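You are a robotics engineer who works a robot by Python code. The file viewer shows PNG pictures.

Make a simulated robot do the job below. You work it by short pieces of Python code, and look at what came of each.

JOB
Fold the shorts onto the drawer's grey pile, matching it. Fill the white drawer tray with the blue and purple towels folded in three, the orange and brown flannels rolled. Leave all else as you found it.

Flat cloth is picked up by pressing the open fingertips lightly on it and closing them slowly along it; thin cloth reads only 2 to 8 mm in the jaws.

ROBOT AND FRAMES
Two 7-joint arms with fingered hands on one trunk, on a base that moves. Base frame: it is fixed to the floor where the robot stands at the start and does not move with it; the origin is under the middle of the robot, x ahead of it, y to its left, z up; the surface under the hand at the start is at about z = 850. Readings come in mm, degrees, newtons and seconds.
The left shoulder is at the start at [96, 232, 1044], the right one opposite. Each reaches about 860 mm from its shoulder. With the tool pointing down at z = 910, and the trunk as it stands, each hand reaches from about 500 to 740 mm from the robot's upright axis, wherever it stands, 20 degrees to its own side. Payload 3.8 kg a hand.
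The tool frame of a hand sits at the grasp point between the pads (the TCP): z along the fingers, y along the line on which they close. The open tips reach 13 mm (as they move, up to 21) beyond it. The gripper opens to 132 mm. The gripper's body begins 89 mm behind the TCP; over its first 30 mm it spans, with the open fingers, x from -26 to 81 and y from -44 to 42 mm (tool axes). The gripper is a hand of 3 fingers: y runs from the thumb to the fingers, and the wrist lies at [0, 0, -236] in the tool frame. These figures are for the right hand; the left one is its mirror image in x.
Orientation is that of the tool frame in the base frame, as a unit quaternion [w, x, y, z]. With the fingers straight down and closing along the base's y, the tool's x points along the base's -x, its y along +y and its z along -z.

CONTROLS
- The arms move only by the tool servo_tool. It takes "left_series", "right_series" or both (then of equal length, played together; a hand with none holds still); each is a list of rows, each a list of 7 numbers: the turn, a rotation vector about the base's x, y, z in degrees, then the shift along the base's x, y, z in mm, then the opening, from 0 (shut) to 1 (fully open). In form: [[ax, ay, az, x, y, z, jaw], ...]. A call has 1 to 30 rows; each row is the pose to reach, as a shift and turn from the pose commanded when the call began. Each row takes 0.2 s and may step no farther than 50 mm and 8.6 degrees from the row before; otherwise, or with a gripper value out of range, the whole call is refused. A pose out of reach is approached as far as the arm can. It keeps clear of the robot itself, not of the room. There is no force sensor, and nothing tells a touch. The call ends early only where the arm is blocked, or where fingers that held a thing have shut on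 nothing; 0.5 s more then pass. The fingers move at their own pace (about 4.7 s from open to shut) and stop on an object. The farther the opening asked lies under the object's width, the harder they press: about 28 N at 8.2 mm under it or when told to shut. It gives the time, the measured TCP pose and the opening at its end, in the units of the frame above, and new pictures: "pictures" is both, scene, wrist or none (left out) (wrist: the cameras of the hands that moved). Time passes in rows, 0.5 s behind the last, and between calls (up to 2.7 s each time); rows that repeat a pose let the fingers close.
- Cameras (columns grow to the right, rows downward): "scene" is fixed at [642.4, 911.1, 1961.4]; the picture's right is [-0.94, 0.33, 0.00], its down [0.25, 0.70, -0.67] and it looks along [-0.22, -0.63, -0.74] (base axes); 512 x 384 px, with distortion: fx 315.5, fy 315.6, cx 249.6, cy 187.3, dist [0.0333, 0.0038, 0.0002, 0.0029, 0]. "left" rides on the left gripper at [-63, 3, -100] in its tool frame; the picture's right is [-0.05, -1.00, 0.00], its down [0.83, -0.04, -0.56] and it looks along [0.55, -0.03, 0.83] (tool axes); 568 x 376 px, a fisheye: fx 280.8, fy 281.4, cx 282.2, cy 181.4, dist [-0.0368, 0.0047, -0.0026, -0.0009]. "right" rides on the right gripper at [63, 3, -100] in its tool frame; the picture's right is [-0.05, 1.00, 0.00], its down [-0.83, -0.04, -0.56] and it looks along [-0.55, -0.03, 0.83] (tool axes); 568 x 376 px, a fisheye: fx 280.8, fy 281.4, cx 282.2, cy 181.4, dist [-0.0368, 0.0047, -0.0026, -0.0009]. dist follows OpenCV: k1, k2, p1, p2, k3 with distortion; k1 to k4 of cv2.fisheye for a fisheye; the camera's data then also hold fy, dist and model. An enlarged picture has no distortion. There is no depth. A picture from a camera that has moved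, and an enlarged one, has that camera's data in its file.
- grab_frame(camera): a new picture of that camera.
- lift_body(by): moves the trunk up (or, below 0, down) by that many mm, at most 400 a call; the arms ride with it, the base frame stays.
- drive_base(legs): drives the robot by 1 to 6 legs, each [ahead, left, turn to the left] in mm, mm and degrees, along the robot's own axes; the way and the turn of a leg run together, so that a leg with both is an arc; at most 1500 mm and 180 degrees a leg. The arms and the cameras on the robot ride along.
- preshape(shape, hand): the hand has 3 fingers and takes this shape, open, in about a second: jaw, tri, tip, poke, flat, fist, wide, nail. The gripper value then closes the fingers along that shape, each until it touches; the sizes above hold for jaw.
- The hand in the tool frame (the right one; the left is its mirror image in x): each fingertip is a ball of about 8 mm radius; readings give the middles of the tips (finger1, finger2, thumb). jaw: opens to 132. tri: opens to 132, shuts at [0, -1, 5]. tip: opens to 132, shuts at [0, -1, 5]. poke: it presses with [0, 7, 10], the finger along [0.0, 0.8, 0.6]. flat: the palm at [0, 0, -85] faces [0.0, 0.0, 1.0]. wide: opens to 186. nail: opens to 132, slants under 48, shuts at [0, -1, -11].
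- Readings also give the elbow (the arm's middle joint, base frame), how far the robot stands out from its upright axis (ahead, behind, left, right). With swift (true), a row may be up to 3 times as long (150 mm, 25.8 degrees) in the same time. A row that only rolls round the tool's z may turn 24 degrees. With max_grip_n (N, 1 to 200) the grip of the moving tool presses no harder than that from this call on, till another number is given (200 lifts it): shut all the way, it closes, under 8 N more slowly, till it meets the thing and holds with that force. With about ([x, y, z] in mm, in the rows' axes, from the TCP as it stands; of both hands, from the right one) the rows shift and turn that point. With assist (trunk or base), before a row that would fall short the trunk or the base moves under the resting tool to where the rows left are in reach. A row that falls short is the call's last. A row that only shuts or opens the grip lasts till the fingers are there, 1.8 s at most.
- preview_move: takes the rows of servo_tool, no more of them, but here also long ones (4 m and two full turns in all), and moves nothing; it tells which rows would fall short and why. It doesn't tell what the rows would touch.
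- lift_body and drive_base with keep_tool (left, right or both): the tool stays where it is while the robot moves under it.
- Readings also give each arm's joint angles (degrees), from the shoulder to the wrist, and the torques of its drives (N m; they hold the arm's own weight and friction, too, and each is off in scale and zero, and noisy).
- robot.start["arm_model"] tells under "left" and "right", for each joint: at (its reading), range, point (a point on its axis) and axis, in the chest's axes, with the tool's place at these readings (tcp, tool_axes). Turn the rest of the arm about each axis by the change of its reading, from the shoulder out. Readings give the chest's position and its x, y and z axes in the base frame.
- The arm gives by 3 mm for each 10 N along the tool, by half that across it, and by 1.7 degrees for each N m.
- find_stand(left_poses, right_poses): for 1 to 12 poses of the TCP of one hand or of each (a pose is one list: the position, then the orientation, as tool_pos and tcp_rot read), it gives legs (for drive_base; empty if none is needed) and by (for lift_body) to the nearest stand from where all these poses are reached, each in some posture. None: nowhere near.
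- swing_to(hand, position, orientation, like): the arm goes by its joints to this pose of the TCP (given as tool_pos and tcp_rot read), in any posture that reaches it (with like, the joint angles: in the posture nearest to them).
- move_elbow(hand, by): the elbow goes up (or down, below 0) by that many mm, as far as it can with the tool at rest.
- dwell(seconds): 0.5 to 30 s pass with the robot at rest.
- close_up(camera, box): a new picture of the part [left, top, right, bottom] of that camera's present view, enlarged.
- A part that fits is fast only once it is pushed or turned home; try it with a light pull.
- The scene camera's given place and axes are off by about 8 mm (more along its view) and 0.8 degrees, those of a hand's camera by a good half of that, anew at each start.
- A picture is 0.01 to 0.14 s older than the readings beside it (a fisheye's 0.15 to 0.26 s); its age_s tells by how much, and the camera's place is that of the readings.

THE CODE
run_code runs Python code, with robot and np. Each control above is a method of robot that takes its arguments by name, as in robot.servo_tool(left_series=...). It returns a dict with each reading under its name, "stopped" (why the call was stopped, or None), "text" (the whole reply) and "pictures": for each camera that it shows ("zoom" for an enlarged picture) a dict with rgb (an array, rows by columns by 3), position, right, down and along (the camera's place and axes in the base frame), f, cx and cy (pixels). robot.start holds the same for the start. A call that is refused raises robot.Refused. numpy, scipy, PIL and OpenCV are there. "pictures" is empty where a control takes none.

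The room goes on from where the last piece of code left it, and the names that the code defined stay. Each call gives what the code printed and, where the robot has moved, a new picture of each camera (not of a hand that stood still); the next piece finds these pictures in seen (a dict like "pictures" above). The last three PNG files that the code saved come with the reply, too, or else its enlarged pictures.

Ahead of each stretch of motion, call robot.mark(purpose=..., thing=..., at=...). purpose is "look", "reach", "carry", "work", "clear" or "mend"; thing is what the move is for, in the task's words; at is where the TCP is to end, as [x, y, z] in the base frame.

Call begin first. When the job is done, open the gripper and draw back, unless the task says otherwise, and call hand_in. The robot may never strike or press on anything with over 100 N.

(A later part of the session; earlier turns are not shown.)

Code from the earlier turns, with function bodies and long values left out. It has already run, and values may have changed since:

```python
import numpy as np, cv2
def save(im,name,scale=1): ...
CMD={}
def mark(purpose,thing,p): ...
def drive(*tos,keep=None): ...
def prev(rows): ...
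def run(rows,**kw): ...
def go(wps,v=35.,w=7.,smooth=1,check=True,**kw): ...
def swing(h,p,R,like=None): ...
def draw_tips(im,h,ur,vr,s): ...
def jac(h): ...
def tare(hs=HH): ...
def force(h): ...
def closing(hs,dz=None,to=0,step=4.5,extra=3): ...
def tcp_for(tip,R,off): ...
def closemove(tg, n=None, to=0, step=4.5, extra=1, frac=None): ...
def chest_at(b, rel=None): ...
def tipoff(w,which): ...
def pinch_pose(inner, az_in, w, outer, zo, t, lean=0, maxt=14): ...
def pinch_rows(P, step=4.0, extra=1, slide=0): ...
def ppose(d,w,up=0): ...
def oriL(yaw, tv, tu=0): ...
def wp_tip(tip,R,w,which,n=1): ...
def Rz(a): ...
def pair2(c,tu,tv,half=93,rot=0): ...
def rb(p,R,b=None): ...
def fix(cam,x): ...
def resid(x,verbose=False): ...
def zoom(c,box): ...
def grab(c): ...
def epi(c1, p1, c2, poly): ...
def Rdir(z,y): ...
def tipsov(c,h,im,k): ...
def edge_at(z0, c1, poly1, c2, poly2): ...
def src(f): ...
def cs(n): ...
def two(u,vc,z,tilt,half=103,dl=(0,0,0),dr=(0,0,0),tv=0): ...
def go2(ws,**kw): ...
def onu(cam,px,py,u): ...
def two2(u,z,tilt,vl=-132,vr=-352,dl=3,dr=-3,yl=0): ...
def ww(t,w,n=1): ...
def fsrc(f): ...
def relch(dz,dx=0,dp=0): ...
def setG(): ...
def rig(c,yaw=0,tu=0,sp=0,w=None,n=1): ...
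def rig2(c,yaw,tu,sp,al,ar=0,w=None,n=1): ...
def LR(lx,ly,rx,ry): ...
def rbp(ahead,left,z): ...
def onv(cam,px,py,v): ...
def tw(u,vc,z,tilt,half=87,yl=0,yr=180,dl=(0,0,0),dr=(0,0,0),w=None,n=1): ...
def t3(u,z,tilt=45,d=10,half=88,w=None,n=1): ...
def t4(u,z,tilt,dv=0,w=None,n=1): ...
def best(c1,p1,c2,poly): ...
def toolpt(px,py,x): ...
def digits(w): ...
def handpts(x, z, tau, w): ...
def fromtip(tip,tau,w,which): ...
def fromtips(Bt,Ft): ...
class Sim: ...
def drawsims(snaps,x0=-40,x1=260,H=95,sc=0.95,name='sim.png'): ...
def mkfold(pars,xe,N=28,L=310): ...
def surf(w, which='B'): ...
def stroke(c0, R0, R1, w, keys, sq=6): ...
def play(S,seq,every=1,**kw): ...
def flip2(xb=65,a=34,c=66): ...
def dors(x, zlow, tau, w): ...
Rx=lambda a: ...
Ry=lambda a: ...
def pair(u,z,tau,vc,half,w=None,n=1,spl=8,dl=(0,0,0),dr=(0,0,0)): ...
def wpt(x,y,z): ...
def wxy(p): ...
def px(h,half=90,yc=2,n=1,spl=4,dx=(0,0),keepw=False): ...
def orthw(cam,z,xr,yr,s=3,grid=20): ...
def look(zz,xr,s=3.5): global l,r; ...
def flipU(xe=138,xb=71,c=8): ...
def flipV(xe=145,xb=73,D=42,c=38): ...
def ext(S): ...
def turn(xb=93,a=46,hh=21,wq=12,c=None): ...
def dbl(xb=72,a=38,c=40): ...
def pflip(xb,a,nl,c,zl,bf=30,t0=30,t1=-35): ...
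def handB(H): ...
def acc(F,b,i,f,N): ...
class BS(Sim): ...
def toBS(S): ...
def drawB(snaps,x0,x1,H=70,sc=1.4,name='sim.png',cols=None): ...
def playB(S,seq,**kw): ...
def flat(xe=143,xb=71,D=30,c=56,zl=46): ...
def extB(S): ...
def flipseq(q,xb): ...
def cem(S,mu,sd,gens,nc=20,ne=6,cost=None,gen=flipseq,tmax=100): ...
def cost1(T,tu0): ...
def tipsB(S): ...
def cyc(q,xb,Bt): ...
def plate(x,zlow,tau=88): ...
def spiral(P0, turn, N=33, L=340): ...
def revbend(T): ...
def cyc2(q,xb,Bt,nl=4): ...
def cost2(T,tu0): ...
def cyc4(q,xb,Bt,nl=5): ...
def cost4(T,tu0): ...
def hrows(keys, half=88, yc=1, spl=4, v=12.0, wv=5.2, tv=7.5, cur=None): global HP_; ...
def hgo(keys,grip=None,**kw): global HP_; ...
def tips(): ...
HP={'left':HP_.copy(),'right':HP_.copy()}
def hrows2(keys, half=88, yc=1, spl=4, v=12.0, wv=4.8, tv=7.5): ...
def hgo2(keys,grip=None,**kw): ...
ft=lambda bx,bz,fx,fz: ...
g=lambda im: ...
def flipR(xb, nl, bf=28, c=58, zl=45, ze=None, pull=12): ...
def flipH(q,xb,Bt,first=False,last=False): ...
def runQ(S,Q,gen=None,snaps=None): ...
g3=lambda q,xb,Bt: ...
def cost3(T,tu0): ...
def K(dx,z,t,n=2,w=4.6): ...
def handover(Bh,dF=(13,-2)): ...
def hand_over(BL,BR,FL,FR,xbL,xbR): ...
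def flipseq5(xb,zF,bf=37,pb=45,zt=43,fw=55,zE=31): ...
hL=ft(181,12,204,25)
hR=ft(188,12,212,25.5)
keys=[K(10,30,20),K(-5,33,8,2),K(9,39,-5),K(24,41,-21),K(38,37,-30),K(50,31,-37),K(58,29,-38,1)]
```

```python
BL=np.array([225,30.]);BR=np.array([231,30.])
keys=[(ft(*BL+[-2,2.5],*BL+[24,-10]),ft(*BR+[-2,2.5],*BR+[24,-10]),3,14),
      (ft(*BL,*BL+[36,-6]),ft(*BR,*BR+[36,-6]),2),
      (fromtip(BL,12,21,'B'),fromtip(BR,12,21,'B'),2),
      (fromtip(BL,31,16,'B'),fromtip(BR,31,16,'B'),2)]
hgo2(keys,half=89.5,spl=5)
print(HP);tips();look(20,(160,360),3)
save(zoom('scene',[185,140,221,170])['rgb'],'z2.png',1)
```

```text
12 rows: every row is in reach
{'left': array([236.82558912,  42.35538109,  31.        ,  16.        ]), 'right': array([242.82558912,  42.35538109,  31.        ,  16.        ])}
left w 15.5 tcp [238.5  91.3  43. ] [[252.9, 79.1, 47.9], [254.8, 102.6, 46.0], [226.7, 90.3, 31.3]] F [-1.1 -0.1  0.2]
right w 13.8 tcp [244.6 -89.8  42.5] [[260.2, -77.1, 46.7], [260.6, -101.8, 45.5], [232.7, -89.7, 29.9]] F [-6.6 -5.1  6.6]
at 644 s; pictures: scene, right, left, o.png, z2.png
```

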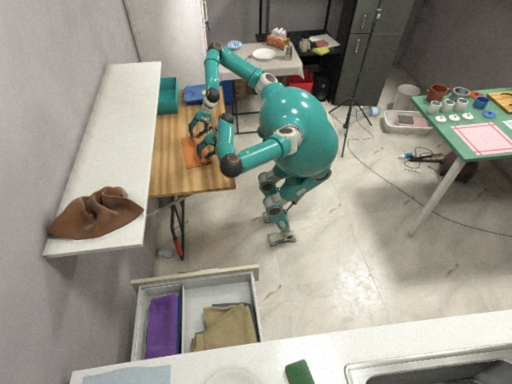

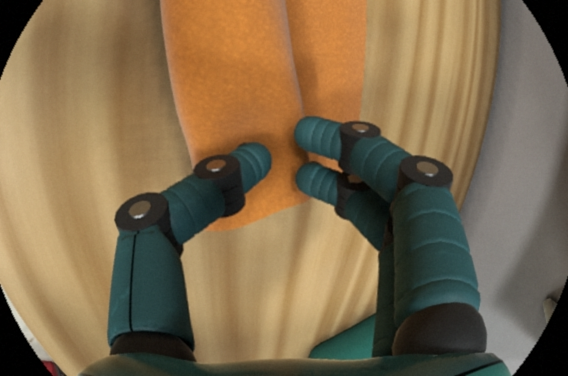

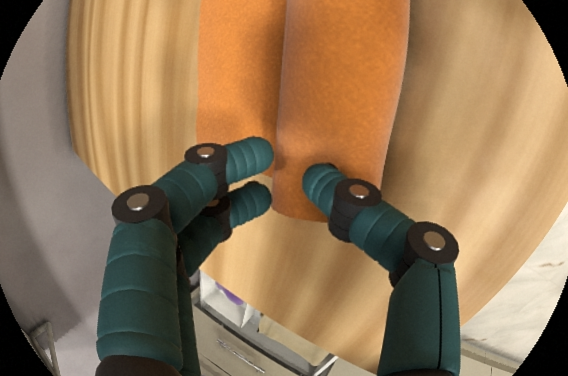

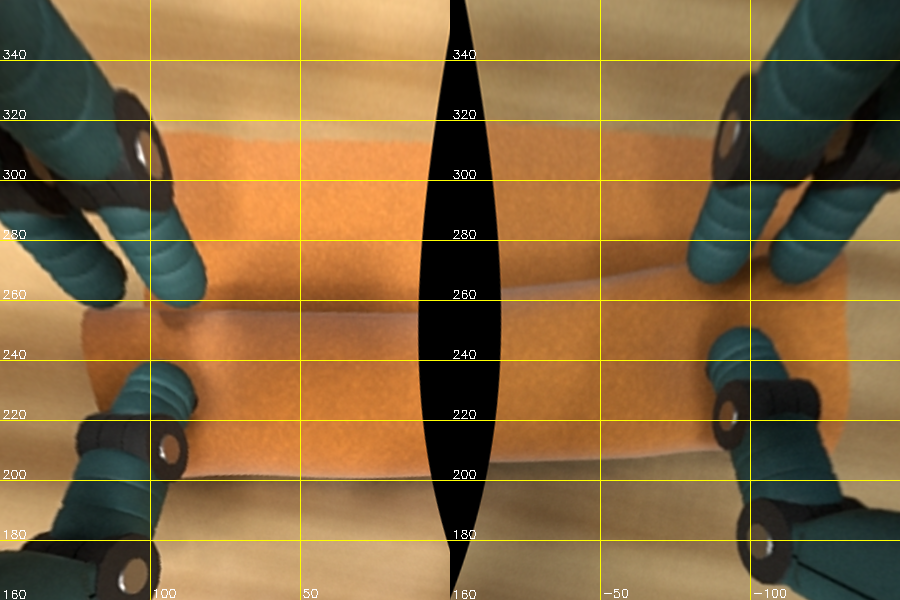

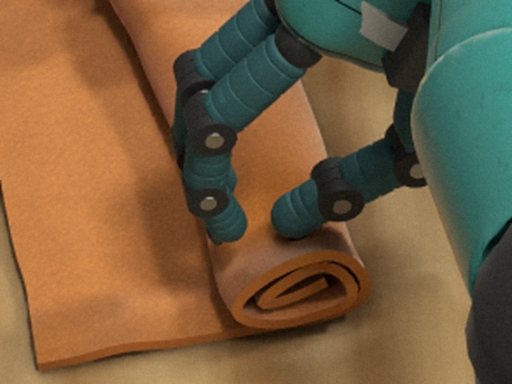

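```python
FL=np.array([239,28.]);FR=np.array([247,28.])
hgo2(hand_over(BL,BR,FL,FR,202,210),half=89,spl=5,grip=16)
print(HP);tips();look(20,(160,360),3)
save(zoom('scene',[185,140,221,170])['rgb'],'z2.png',1)
```

```text
22 rows: every row is in reach
{'left': array([211.9290094 ,  22.71686952,  20.43282868,  37.4242593 ]), 'right': array([219.9290094 ,  22.71686952,  20.43282868,  37.4242593 ])}
left w 36.5 tcp [212.8  90.9  22.8] [[239.0, 78.0, 27.9], [240.6, 102.4, 26.9], [189.2, 90.2, 9.4]] F [-0.3 -2.7 -0.6]
right w 36.0 tcp [220.9 -89.2  24.9] [[246.9, -75.8, 31.3], [248.4, -101.1, 27.4], [197.3, -89.4, 11.2]] F [-7.  -3.5  9.7]
at 649 s; pictures: scene, right, left, o.png, z2.png
```

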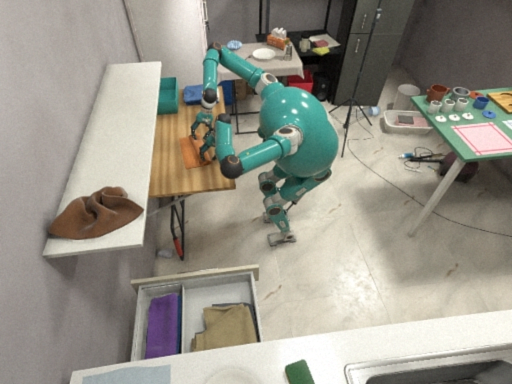

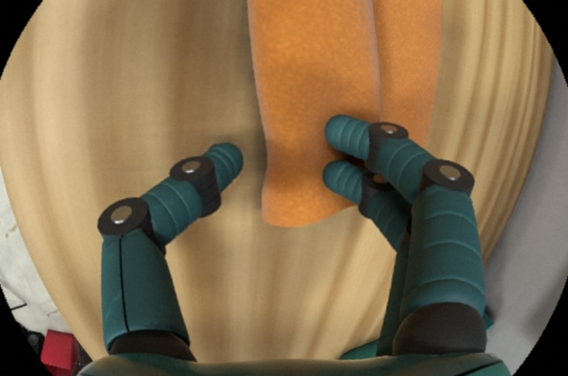

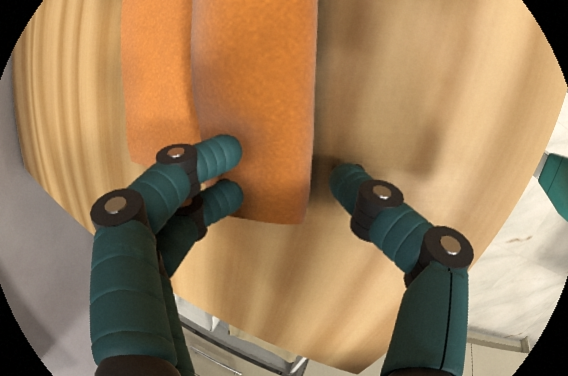

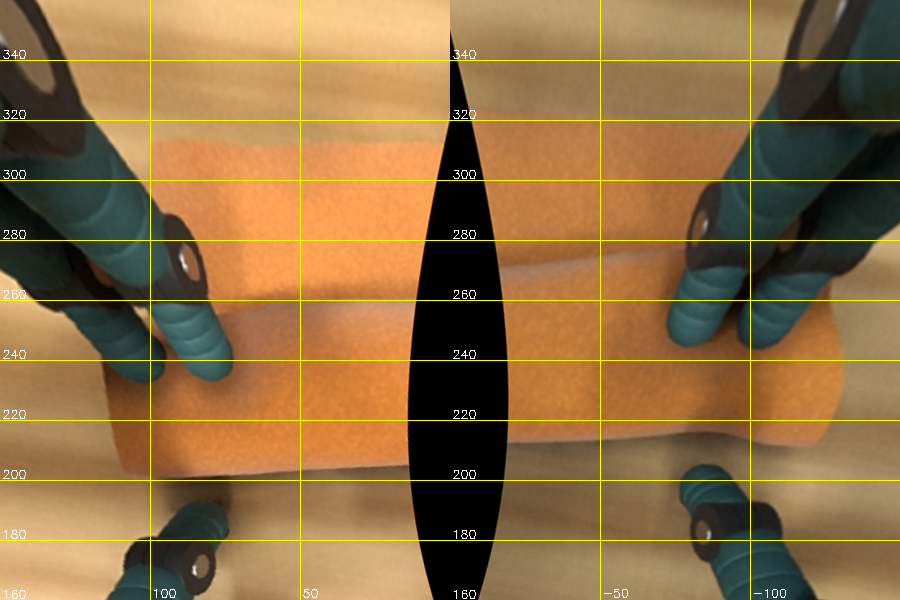

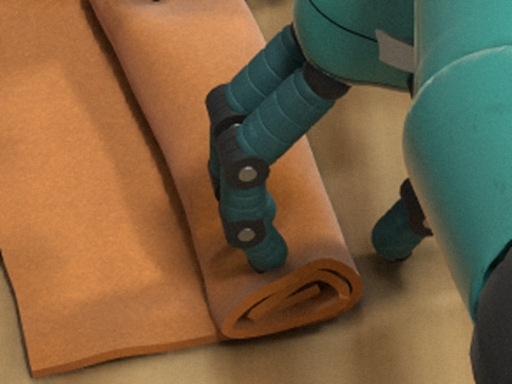

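```python
hL=ft(210,12.5,237,27.5);hR=ft(221,13,248,28)
keys=[(hL,hR,6,'close'),(hL,hR,2,0)]
hgo2(keys,half=89,spl=5,grip=16)
print(HP);tips();look(20,(160,360),3)
```

```text
8 rows: every row is in reach
{'left': array([221.31460681,  23.93370774,  29.0546041 ,  13.88689042]), 'right': array([232.31460681,  24.43370774,  29.0546041 ,  13.88689042])}
left w 15.0 tcp [222.2  90.7  24.7] [[235.5, 78.3, 28.9], [237.3, 102.5, 27.0], [214.8, 90.8, 19.2]] F [-0.4 -4.4  1.4]
right w 13.5 tcp [232.8 -88.9  24.8] [[243.6, -76.8, 28.9], [245.7, -99.9, 25.8], [225.2, -88.9, 19.6]] F [-6.6 -3.7  8.4]
at 651 s; pictures: scene, right, left, o.png
```

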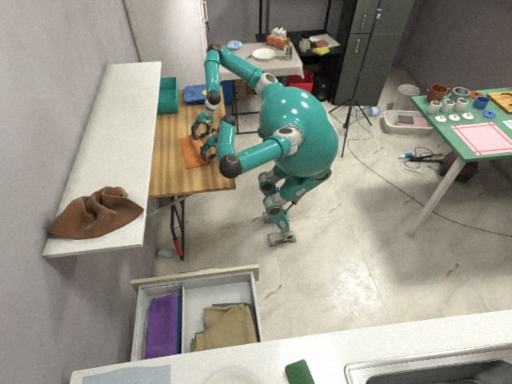

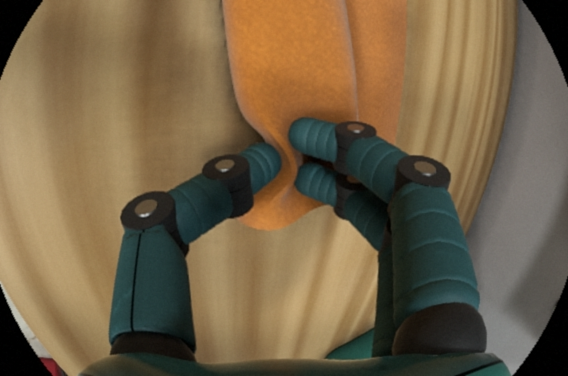

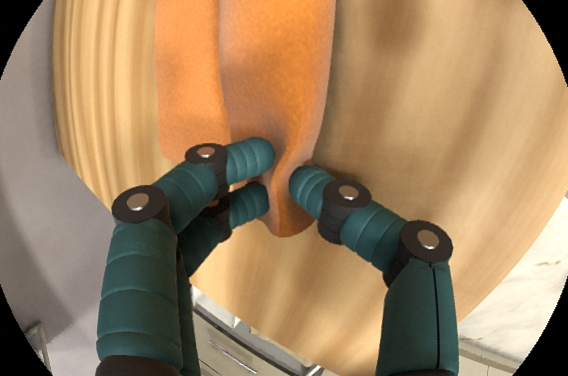

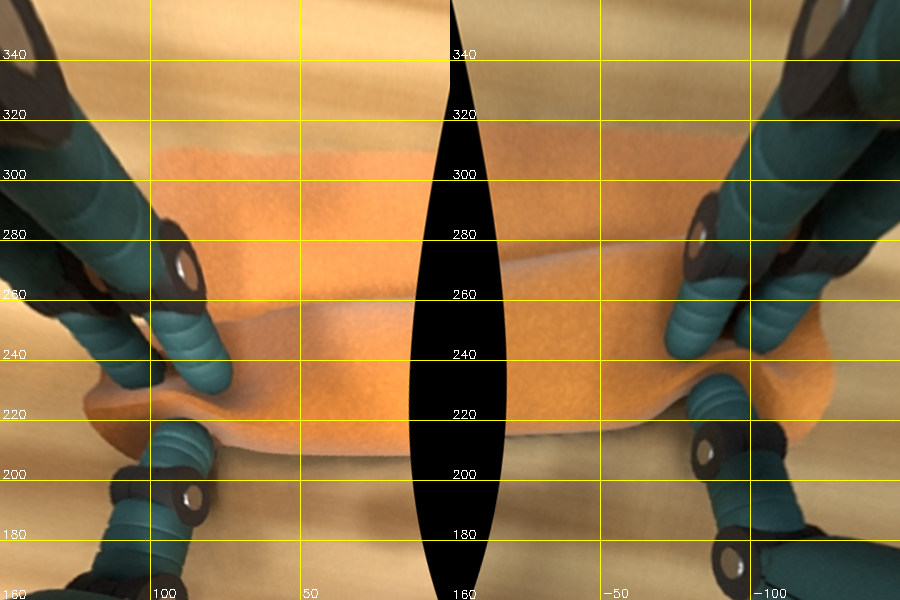

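```python
xL,xR=171,175
def K2(dL,zL,dR,zR,t,n=2): return ([xL+dL,zL,t,4.6],[xR+dR,zR,t,4.6],n,0)
keys=[K2(35,32,41,34,20),K2(-5,35,-5,38,8,3),K2(9,41,11,46,-5),K2(25,43,29,49,-21),K2(40,39,46,44,-30),K2(52,33,59,36,-37),K2(60,30,67,31,-38,1)]
hgo2(keys,half=90,spl=5)
print(HP);tips();look(20,(160,340),3)
save(zoom('scene',[170,125,240,185])['rgb'],'z2.png',1)
```

```text
16 rows: every row is in reach
{'left': array([231. ,  30. , -38. ,   4.6]), 'right': array([242. ,  31. , -38. ,   4.6])}
left w 11.5 tcp [232.5  91.5  30.6] [[240.0, 79.0, 21.8], [237.5, 102.9, 20.8], [224.0, 91.8, 35.8]] F [ 0.8 -5.5 -9.6]
right w 7.8 tcp [243.3 -90.3  31.9] [[248.6, -78.3, 24.3], [247.4, -101.2, 23.4], [234.3, -90.4, 34.2]] F [-2.7  0.8 -5. ]
at 658 s; pictures: scene, right, left, o.png, z2.png
```

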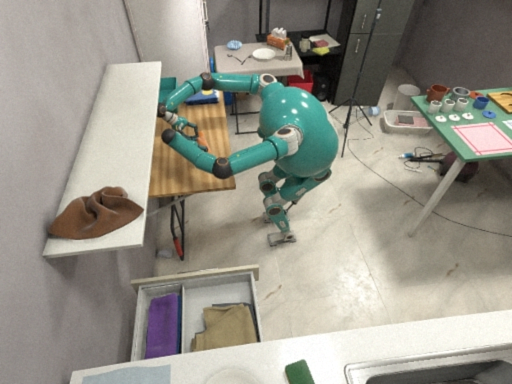

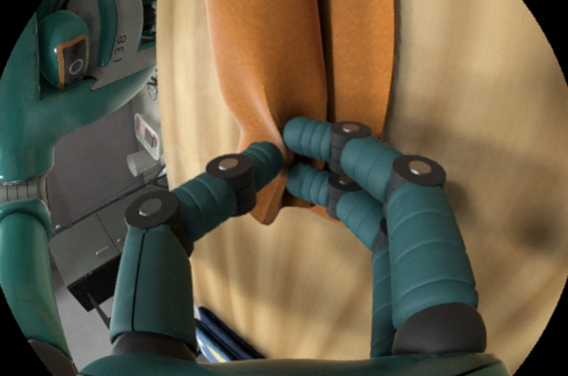

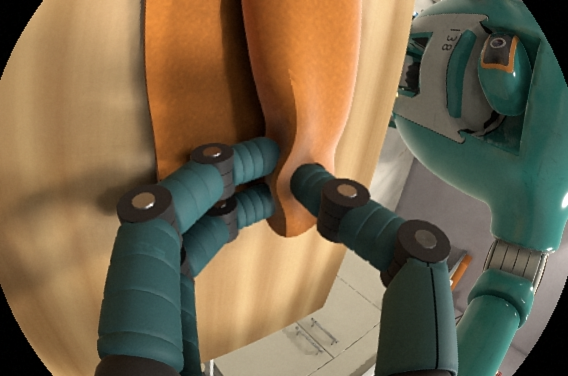

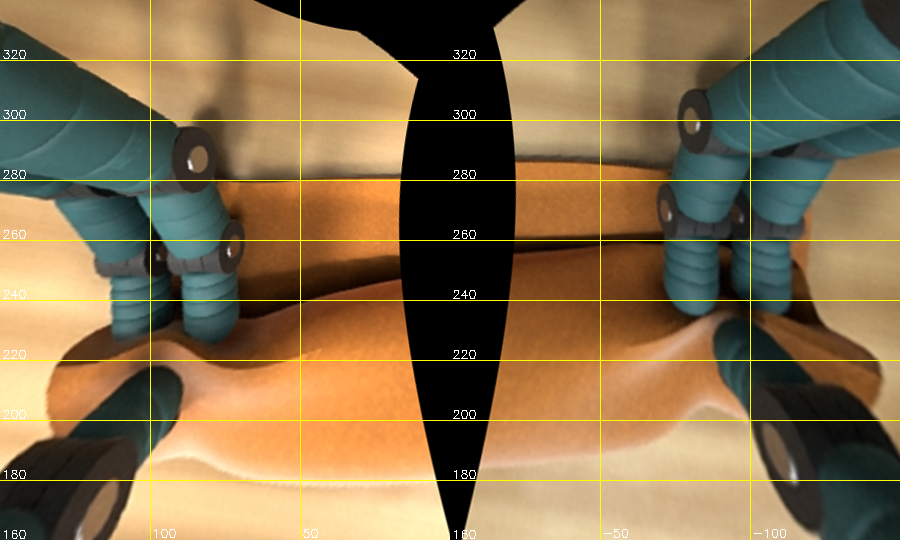

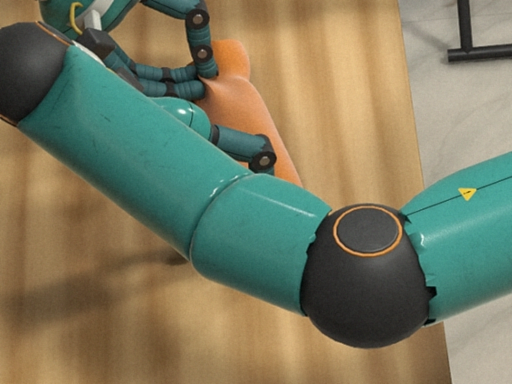

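```python
BL=np.array([231,32.]);BR=np.array([242,32.])
keys=[(ft(*BL+[-2,2],*BL+[24,-10]),ft(*BR+[-2,2],*BR+[24,-8]),3,14),
      (ft(*BL,*BL+[36,-6]),ft(*BR,*BR+[36,-4]),2),
      (fromtip(BL,12,21,'B'),fromtip(BR,12,21,'B'),2),
      (fromtip(BL,31,16,'B'),fromtip(BR,31,16,'B'),2)]
hgo2(keys,half=89.5,spl=5)
print(HP);tips();look(20,(160,340),3)
save(zoom('scene',[185,140,221,170])['rgb'],'z2.png',1)
```

```text
12 rows: every row is in reach
{'left': array([242.82558912,  44.35538109,  31.        ,  16.        ]), 'right': array([253.82558912,  44.35538109,  31.        ,  16.        ])}
left w 15.8 tcp [244.   91.1  44.5] [[259.7, 78.2, 50.2], [260.4, 102.4, 48.1], [232.1, 90.9, 32.9]] F [-1.8 -0.4  1.3]
right w 14.5 tcp [255.4 -89.6  44.4] [[268.2, -77.8, 48.2], [268.1, -101.2, 45.6], [245.6, -89.8, 35.0]] F [-6.5 -4.1  6.2]
at 661 s; pictures: scene, right, left, o.png, z2.png
```

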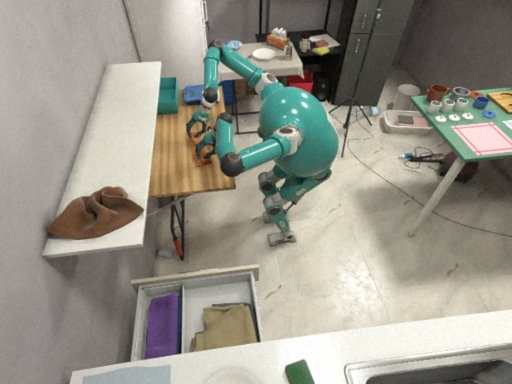

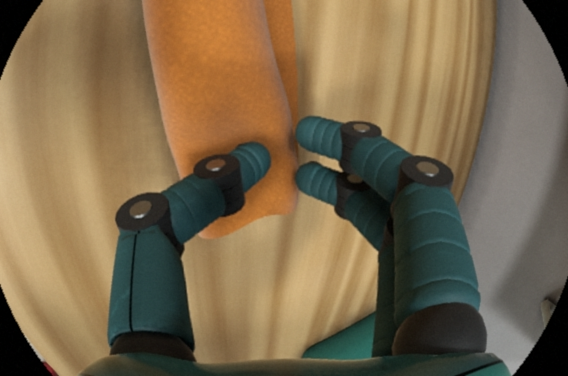

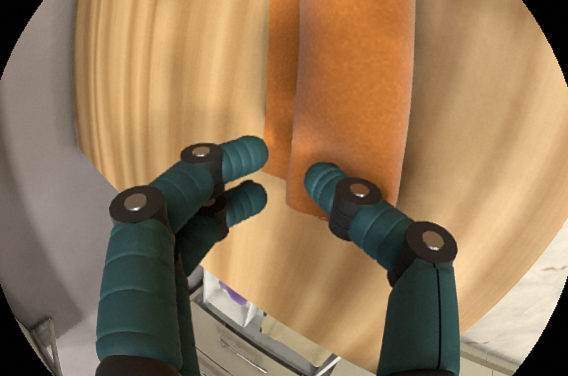

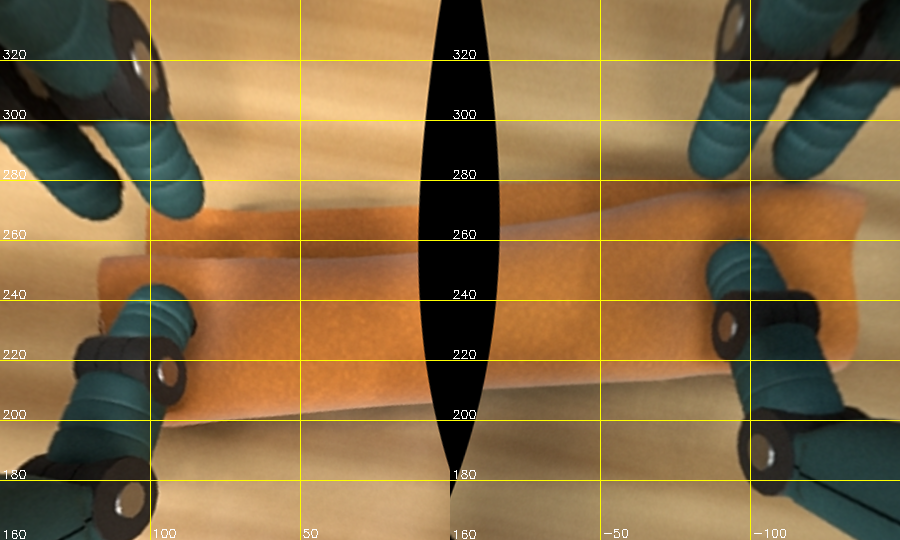

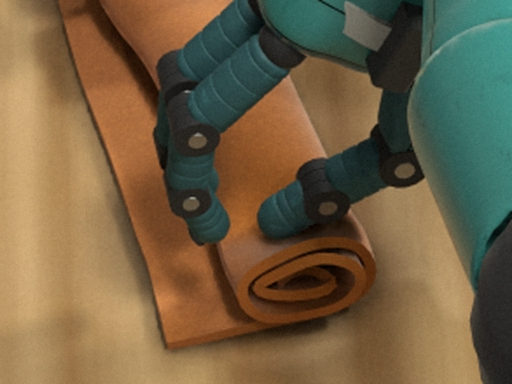

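```python
FL=np.array([241,30.5]);FR=np.array([257,31.])
hgo2(hand_over(BL,BR,FL,FR,198,216),half=89,spl=5,grip=16)
print(HP);tips();look(20,(160,340),3)
```

```text
23 rows: every row is in reach
{'left': array([210.91185238,  23.96043788,  20.66612343,  43.92002955]), 'right': array([227.82874196,  24.17814511,  21.80140949,  42.23681288])}
left w 43.0 tcp [211.8  90.6  25.9] [[241.3, 78.3, 32.6], [241.9, 102.5, 30.5], [185.2, 89.9, 11.8]] F [-0.3 -2.6  2. ]
right w 42.5 tcp [227.7 -89.6  26.1] [[255.2, -77.6, 32.4], [256.7, -100.3, 31.1], [202.6, -89.7, 11.4]] F [-6.3 -4.5  8.5]
at 666 s; pictures: scene, right, left, o.png
```

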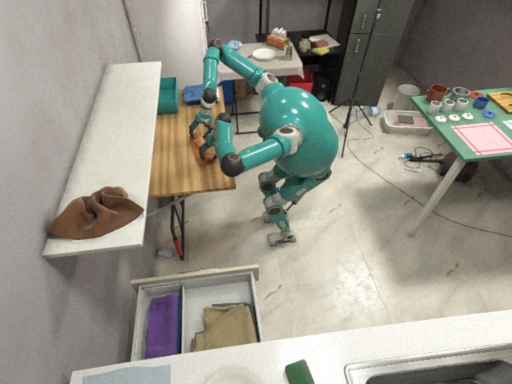

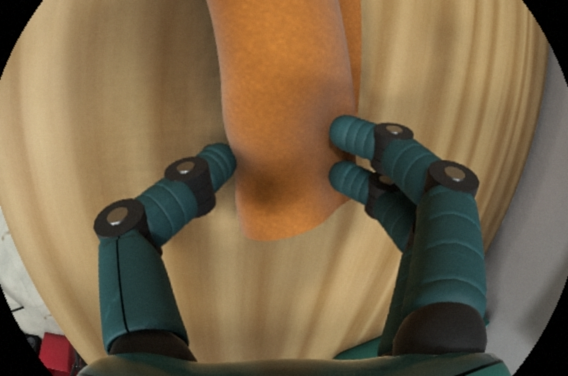

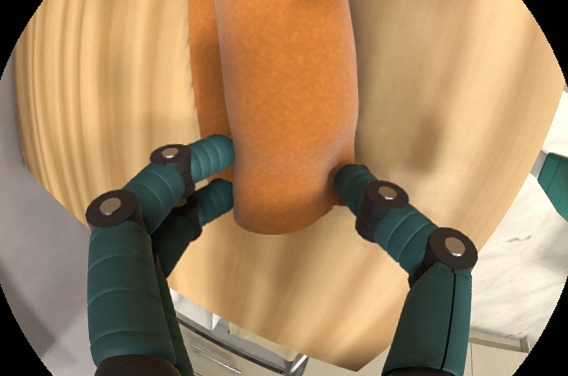

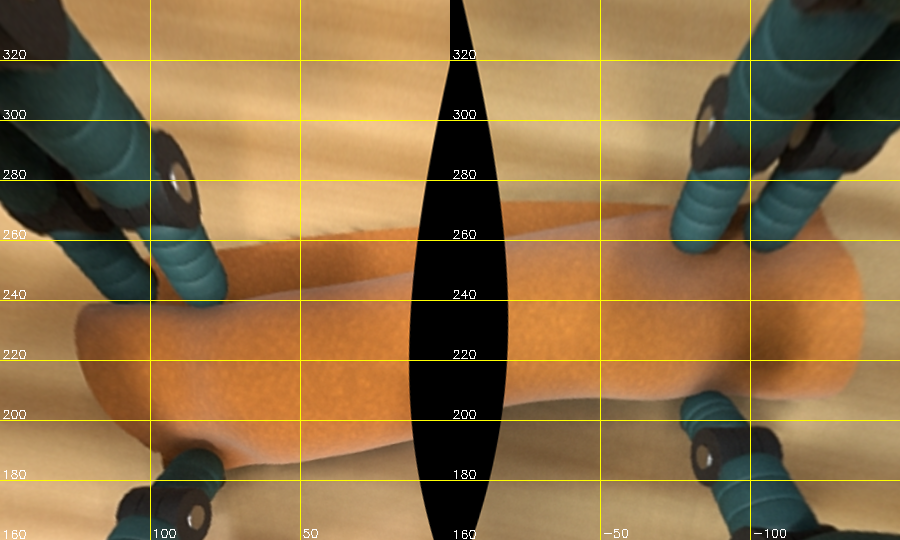

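```python
mark('mend','orange flannel',tuple(wpt(195,90,24)))
hR=list(HP['right'])
keys=[(ft(178,17,232,50),hR,2),(ft(169,15,221,47),hR,2),(ft(168,9,221,30.5),hR,3)]
print([np.round(k[0]) for k in keys])
hgo2(keys,half=89,spl=5)
print(HP);tips();look(20,(160,340),3)
```

```text
[array([203.,  37.,  31.,  46.]), array([193.,  35.,  32.,  44.]), array([193.,  24.,  22.,  40.])]
7 rows: every row is in reach
{'left': array([192.80841391,  23.91995641,  22.08044517,  40.19484242]), 'right': array([227.82874196,  24.17814511,  21.80140949,  42.23681288])}
left w 40.8 tcp [193.8  90.2  24.8] [[222.3, 77.7, 32.5], [222.6, 100.8, 29.8], [168.8, 88.9, 9.7]] F [ 0.9 -3.7 -1.2]
right w 42.5 tcp [228.9 -89.4  26.8] [[257.9, -76.7, 32.6], [257.9, -100.1, 31.7], [201.9, -89.1, 11.5]] F [-5.8 -4.9 10.1]
at 668 s; pictures: scene, left, o.png
```

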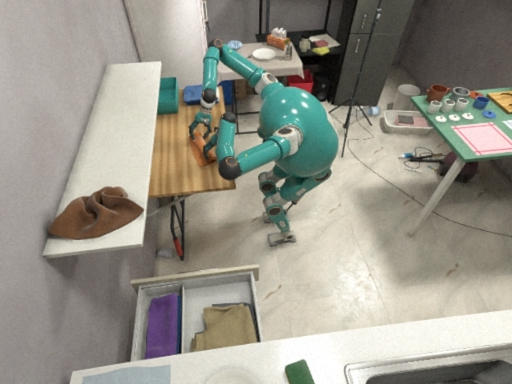

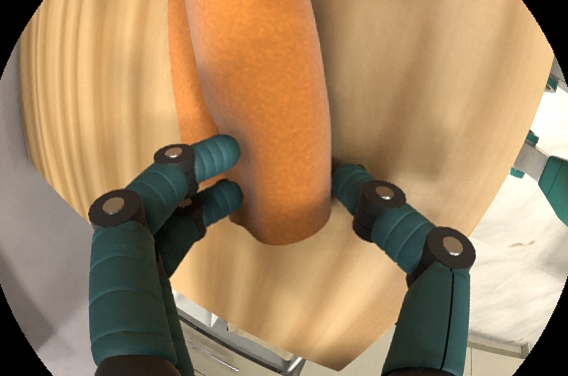

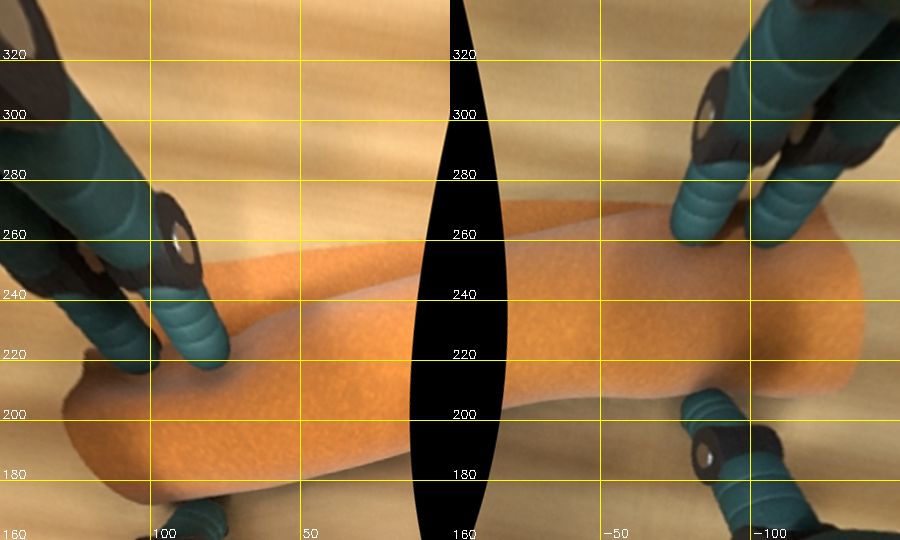

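```python
mark('work','orange flannel',tuple(wpt(230,0,31)))
hL=ft(190,12.5,218,29.5);hR=ft(225,13,254,30.5)
keys=[(hL,hR,6,'close'),(hL,hR,2,0)]
hgo2(keys,half=89,spl=5,grip=16)
print(HP);tips();look(20,(160,340),3)
```

```text
8 rows: every row is in reach
{'left': array([201.6645984 ,  24.84654382,  31.26373169,  15.75667871]), 'right': array([237.17500764,  25.60284447,  31.10880883,  16.87107911])}
left w 17.5 tcp [202.8  90.8  25.5] [[217.3, 78.6, 30.2], [217.0, 102.8, 28.4], [192.6, 90.0, 17.1]] F [ 0.5 -2.9  0.5]
right w 18.2 tcp [237.5 -89.   26.5] [[252.9, -76.2, 31.2], [256.7, -100.3, 30.7], [227.4, -89.3, 19.4]] F [-8.  -4.3  9.6]
at 670 s; pictures: scene, right, left, o.png
```

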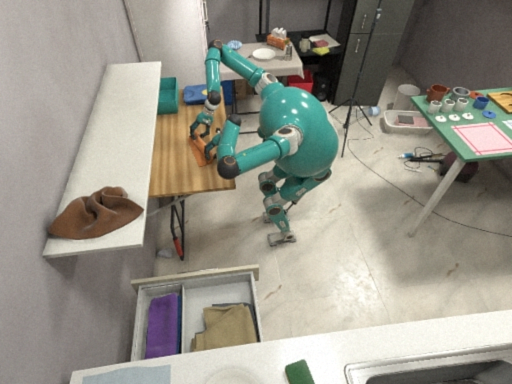

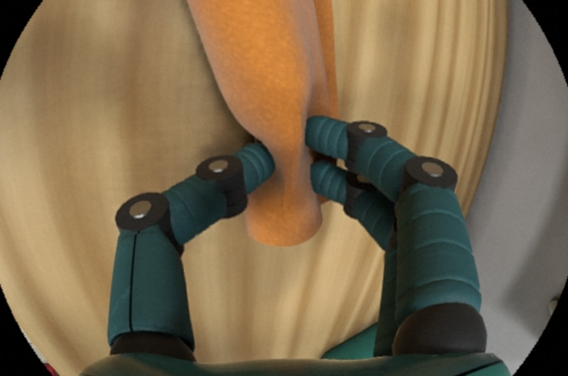

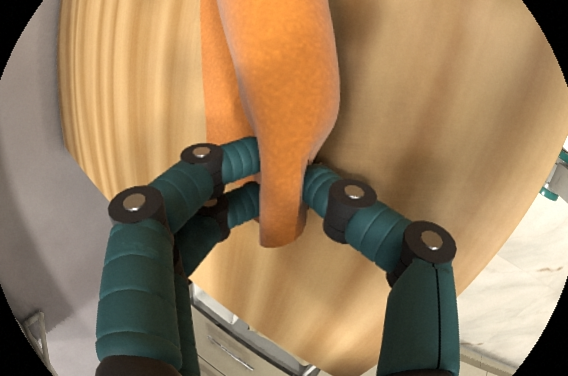

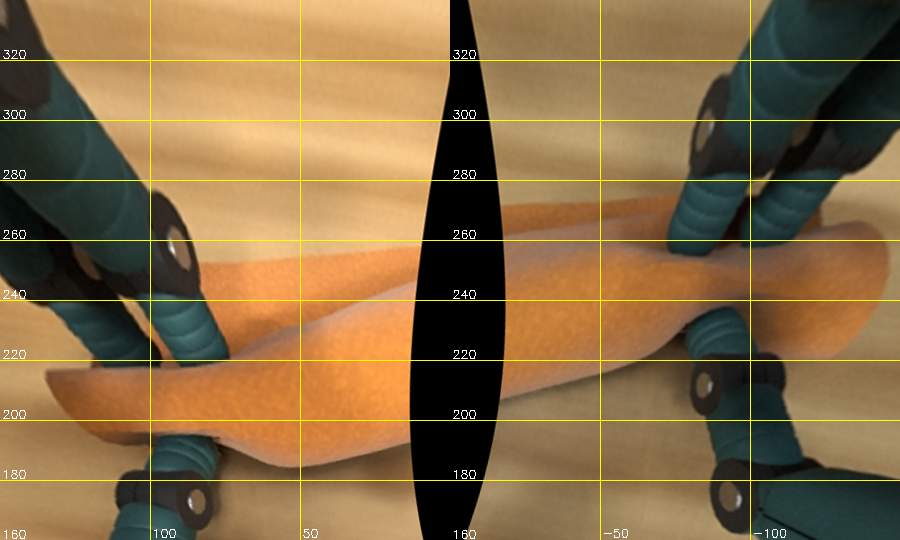

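```python
xL,xR=184,196
keys=[K2(8,29,25,29,24,2),K2(-3,30,-3,30,15,3),K2(12,32,12,32,-5),K2(25,32,25,32,-22),K2(39,30,38,30,-38)]
hgo2(keys,half=90,spl=5)
print(HP);tips();look(20,(160,340),3)
save(zoom('scene',[170,125,240,185])['rgb'],'z2.png',1)
```

```text
15 rows: every row is in reach
{'left': array([223. ,  30. , -38. ,   4.6]), 'right': array([234. ,  30. , -38. ,   4.6])}
left w 14.2 tcp [223.8  91.6  30.8] [[231.1, 80.0, 21.5], [230.9, 103.0, 20.6], [209.7, 90.8, 36.2]] F [ 0.4 -7.6 -9.1]
right w 12.8 tcp [235.4 -90.   30.3] [[242.6, -77.9, 21.1], [241.5, -101.6, 19.0], [220.1, -89.8, 37.3]] F [-3.4  2.  -8.1]
at 674 s; pictures: scene, right, left, o.png, z2.png
```

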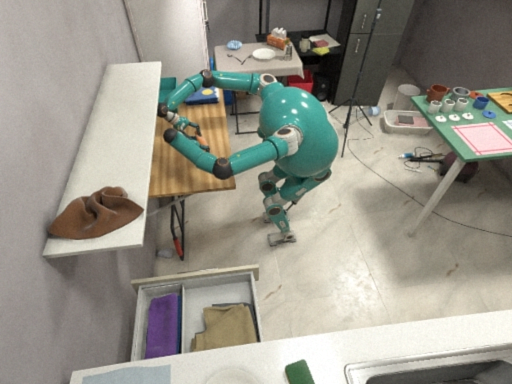

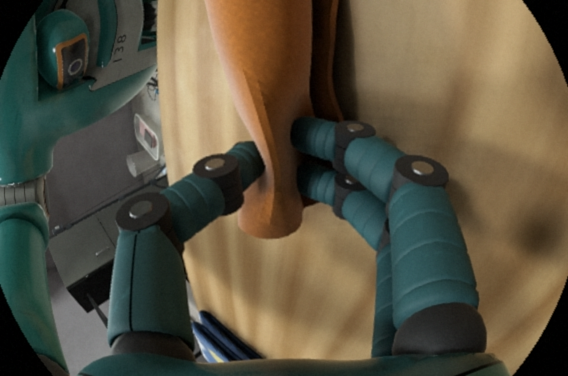

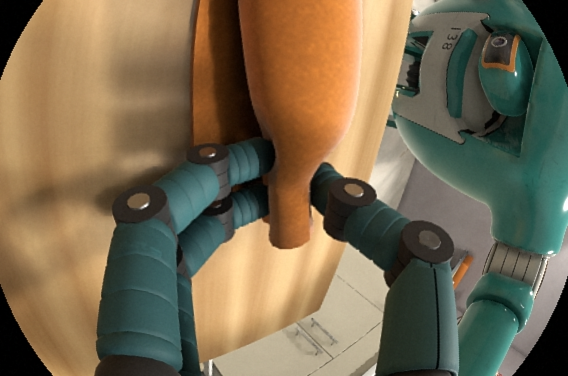

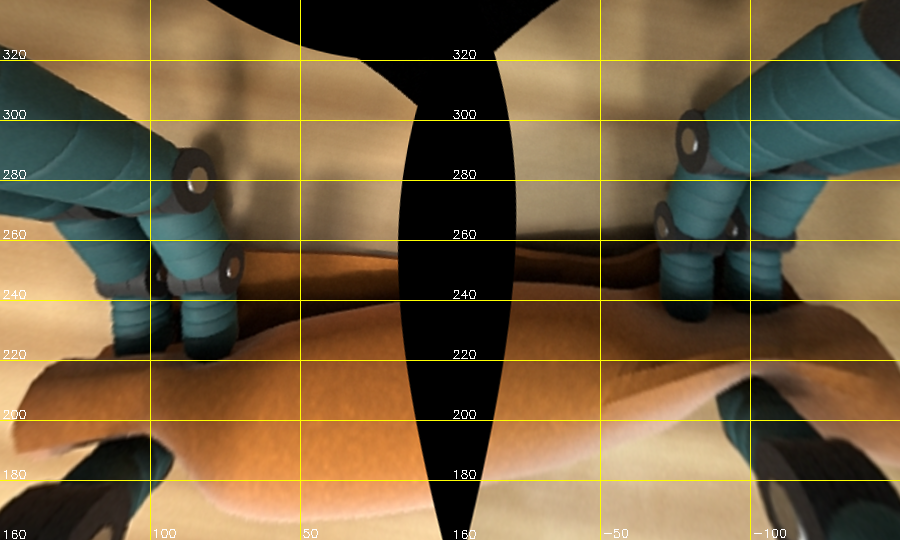

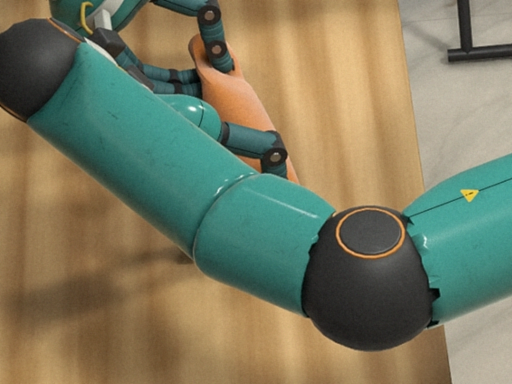

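```python
keys=[(ft(219,38,251,22),ft(230,38,262,22),3,20),
      (ft(230,36,270,24),ft(240,36,281,24),2),
      (ft(242,35,290,32),ft(250,35,298,32),3)]
print([np.round(k[0]) for k in keys])
hgo2(keys,half=89.5,spl=5)
print(HP);tips();look(20,(160,340),3)
save(zoom('scene',[180,135,225,172])['rgb'],'z2.png',1)
```

```text
[array([237.,  34., -27.,  19.]), array([251.,  34., -17.,  25.]), array([266.,  38.,  -4.,  31.])]
8 rows: every row is in reach
{'left': array([266.28070229,  37.9912366 ,  -3.57633437,  31.09365863]), 'right': array([274.28070229,  37.9912366 ,  -3.57633437,  31.09365863])}
left w 30.0 tcp [266.5  91.2  38.6] [[289.9, 79.2, 32.7], [288.5, 102.7, 30.3], [241.2, 91.3, 36.3]] F [ 1.5 -4.8 -6.3]
right w 31.5 tcp [275.1 -89.9  38.1] [[297.7, -77.6, 32.9], [299.0, -101.4, 30.5], [249.7, -89.7, 35.3]] F [-3.7 -1.5 -2.3]
at 676 s; pictures: scene, right, left, o.png, z2.png
```

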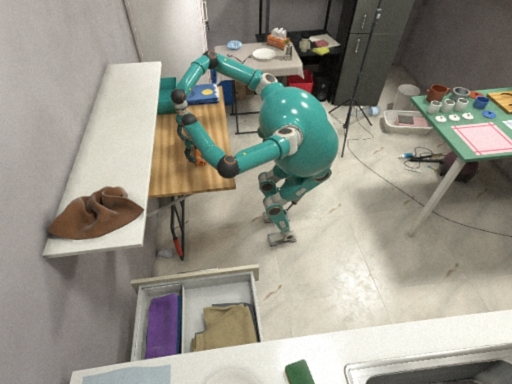

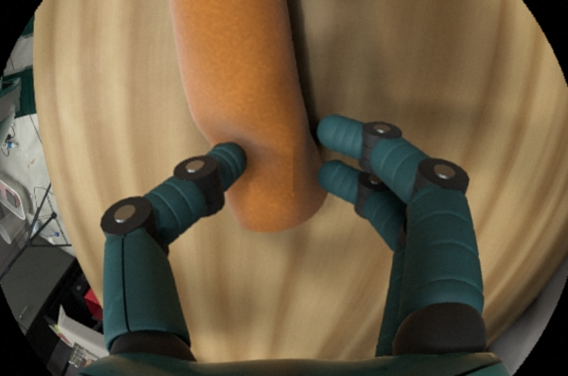

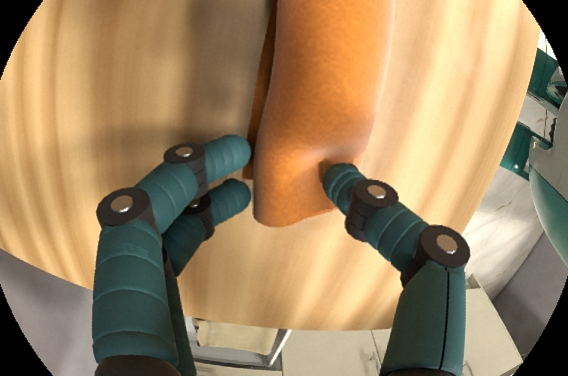

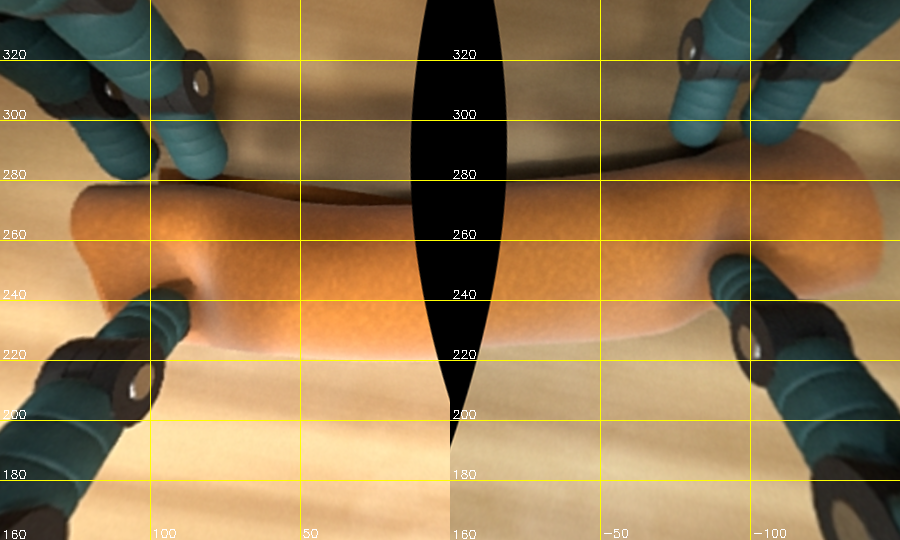

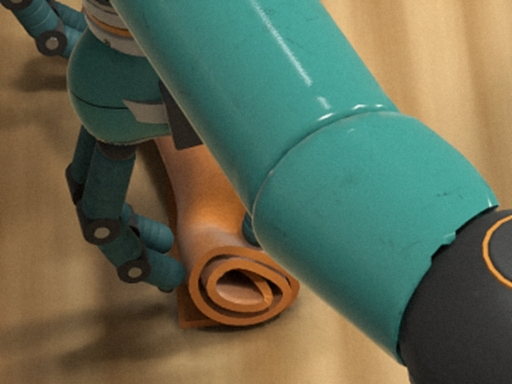

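```python
mark('reach','orange flannel',tuple(wpt(248,80,27)))
def hgo1(h,keys,y,spl=5,grip=None,v=14.,wv=5.2,tv=7.5,go_=True):
    # keys: (pose,min rows[,wcmd]); y: target y of the hand (reached at 2nd key)
    j=0 if h=='left' else 1;h0=np.array(HP[h],float);y0=wxy(CMD[h][0])[1];rows=[];ys=[]
    for ki,k in enumerate(keys):
        h1=np.array(k[0],float);d=np.abs(h1-h0);n=int(max(k[1],np.ceil(np.hypot(d[0],d[1])/v),np.ceil(d[2]/tv),np.ceil(d[3]/wv)))
        for i in range(1,n+1):
            hh=h0+(h1-h0)*i/n;yy=y0 if ki==0 else (y0+(y-y0)*i/n if ki==1 else y)
            a=px(hh,0,yy,spl=spl)[j];rows.append([a[0],a[1],hh[3] if len(k)<3 else k[2]])
        h0=h1
    if not go_: return rows,h0
    if not prev({h:rows}): print('NOT RUN');return
    r_=run({h:rows},**({'max_grip_n':grip} if grip else {}));HP[h]=h0;return r_
hgo1('left',[(ft(240,61,298,57),3),(ft(211,52,292,64),3),(ft(210,9.5,286,38),3)],80)
print(HP);tips();look(24,(160,340),3)
save(zoom('scene',[180,135,225,172])['rgb'],'z2.png',1)
```

```text
11 rows: every row is in reach
{'left': array([246.41994451,  27.9634813 ,  20.55604522,  64.16803558]), 'right': array([274.28070229,  37.9912366 ,  -3.57633437,  31.09365863])}
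left w 64.5 tcp [247.1  80.5  28.9] [[285.9, 68.6, 39.0], [286.1, 92.3, 36.7], [210.3, 79.7, 11.2]] F [ 0.6 -2.8 -3.2]
right w 31.0 tcp [275.2 -90.   38.1] [[297.8, -77.7, 32.9], [299.1, -101.5, 30.5], [249.8, -89.8, 35.3]] F [-3.  -0.4 -3. ]
at 679 s; pictures: scene, left, o.png, z2.png
```

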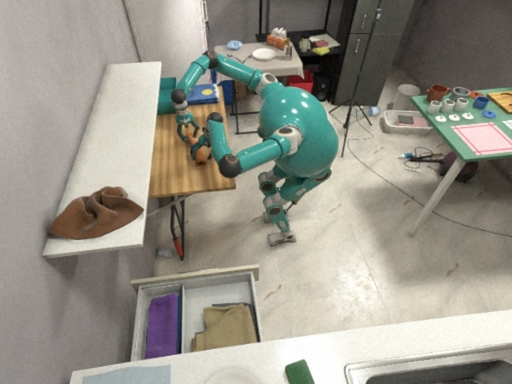

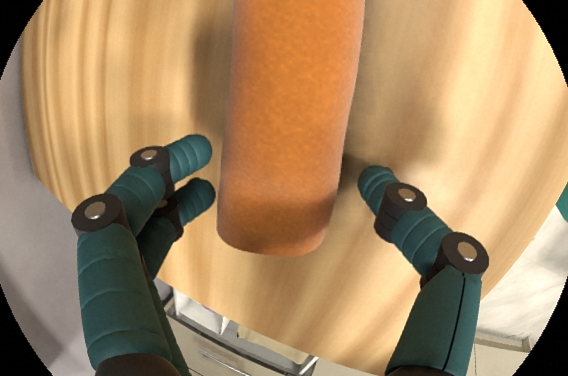

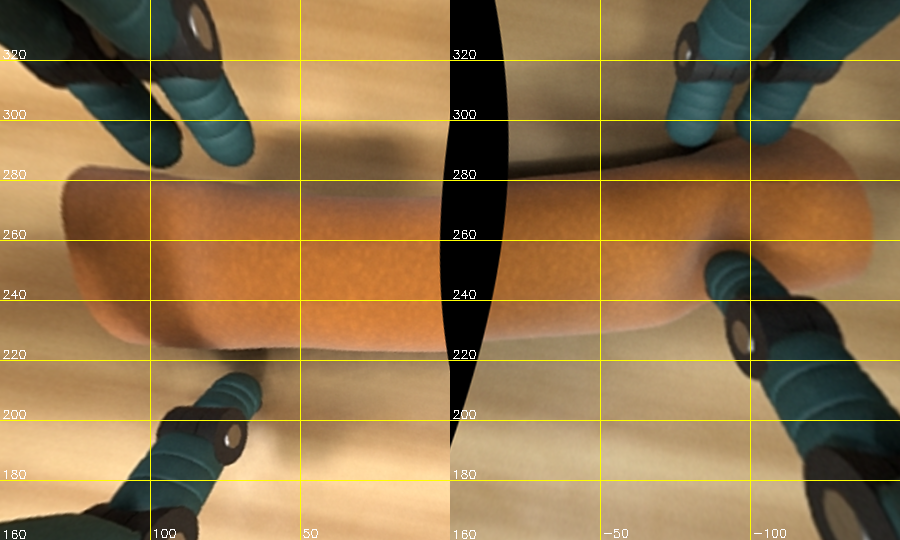

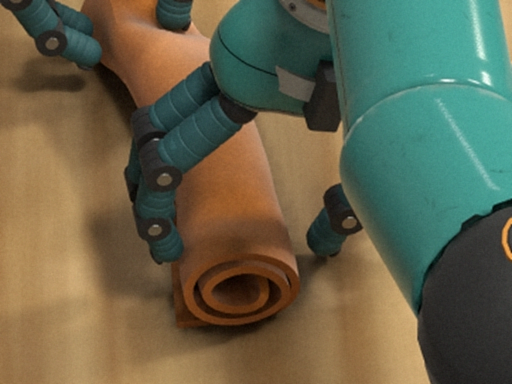

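```python
mark('reach','orange flannel',tuple(wpt(260,-96,27)))
hgo1('right',[(ft(248,62,306,58),3),(ft(220,53,303,65),3),(ft(220,9.5,298,38),3)],-96)
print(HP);tips();look(24,(160,340),3)
print(fsrc(rig2));print(fsrc(setG));print(fsrc(rig));print(fsrc(rbp));print(fsrc(drive));print(fsrc(go))
```

```text
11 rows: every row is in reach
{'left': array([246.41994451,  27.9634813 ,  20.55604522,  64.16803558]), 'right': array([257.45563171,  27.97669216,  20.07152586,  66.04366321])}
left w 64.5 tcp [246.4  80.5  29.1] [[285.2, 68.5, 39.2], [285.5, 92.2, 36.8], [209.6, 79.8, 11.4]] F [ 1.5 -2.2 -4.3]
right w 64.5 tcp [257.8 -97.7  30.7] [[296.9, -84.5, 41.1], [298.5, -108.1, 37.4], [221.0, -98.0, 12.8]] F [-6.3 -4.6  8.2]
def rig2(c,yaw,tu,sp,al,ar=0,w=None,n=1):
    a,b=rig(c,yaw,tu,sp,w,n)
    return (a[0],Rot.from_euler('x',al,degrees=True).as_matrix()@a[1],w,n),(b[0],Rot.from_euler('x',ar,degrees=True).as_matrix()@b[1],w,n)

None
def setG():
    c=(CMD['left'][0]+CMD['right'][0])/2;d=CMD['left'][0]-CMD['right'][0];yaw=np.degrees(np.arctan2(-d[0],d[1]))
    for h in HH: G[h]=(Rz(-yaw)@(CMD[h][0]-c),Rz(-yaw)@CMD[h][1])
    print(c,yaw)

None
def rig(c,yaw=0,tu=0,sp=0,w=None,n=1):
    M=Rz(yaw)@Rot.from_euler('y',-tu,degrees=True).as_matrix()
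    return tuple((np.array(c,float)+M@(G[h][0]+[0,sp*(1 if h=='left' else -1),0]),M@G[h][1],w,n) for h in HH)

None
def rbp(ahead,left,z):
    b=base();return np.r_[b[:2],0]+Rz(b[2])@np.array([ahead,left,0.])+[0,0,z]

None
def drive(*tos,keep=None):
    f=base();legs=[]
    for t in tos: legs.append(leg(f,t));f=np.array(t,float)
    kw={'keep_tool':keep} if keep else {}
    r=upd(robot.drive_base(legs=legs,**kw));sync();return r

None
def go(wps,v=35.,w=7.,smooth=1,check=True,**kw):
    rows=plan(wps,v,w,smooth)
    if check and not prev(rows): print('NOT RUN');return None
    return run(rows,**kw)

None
at 682 s; pictures: scene, right, o.png
```

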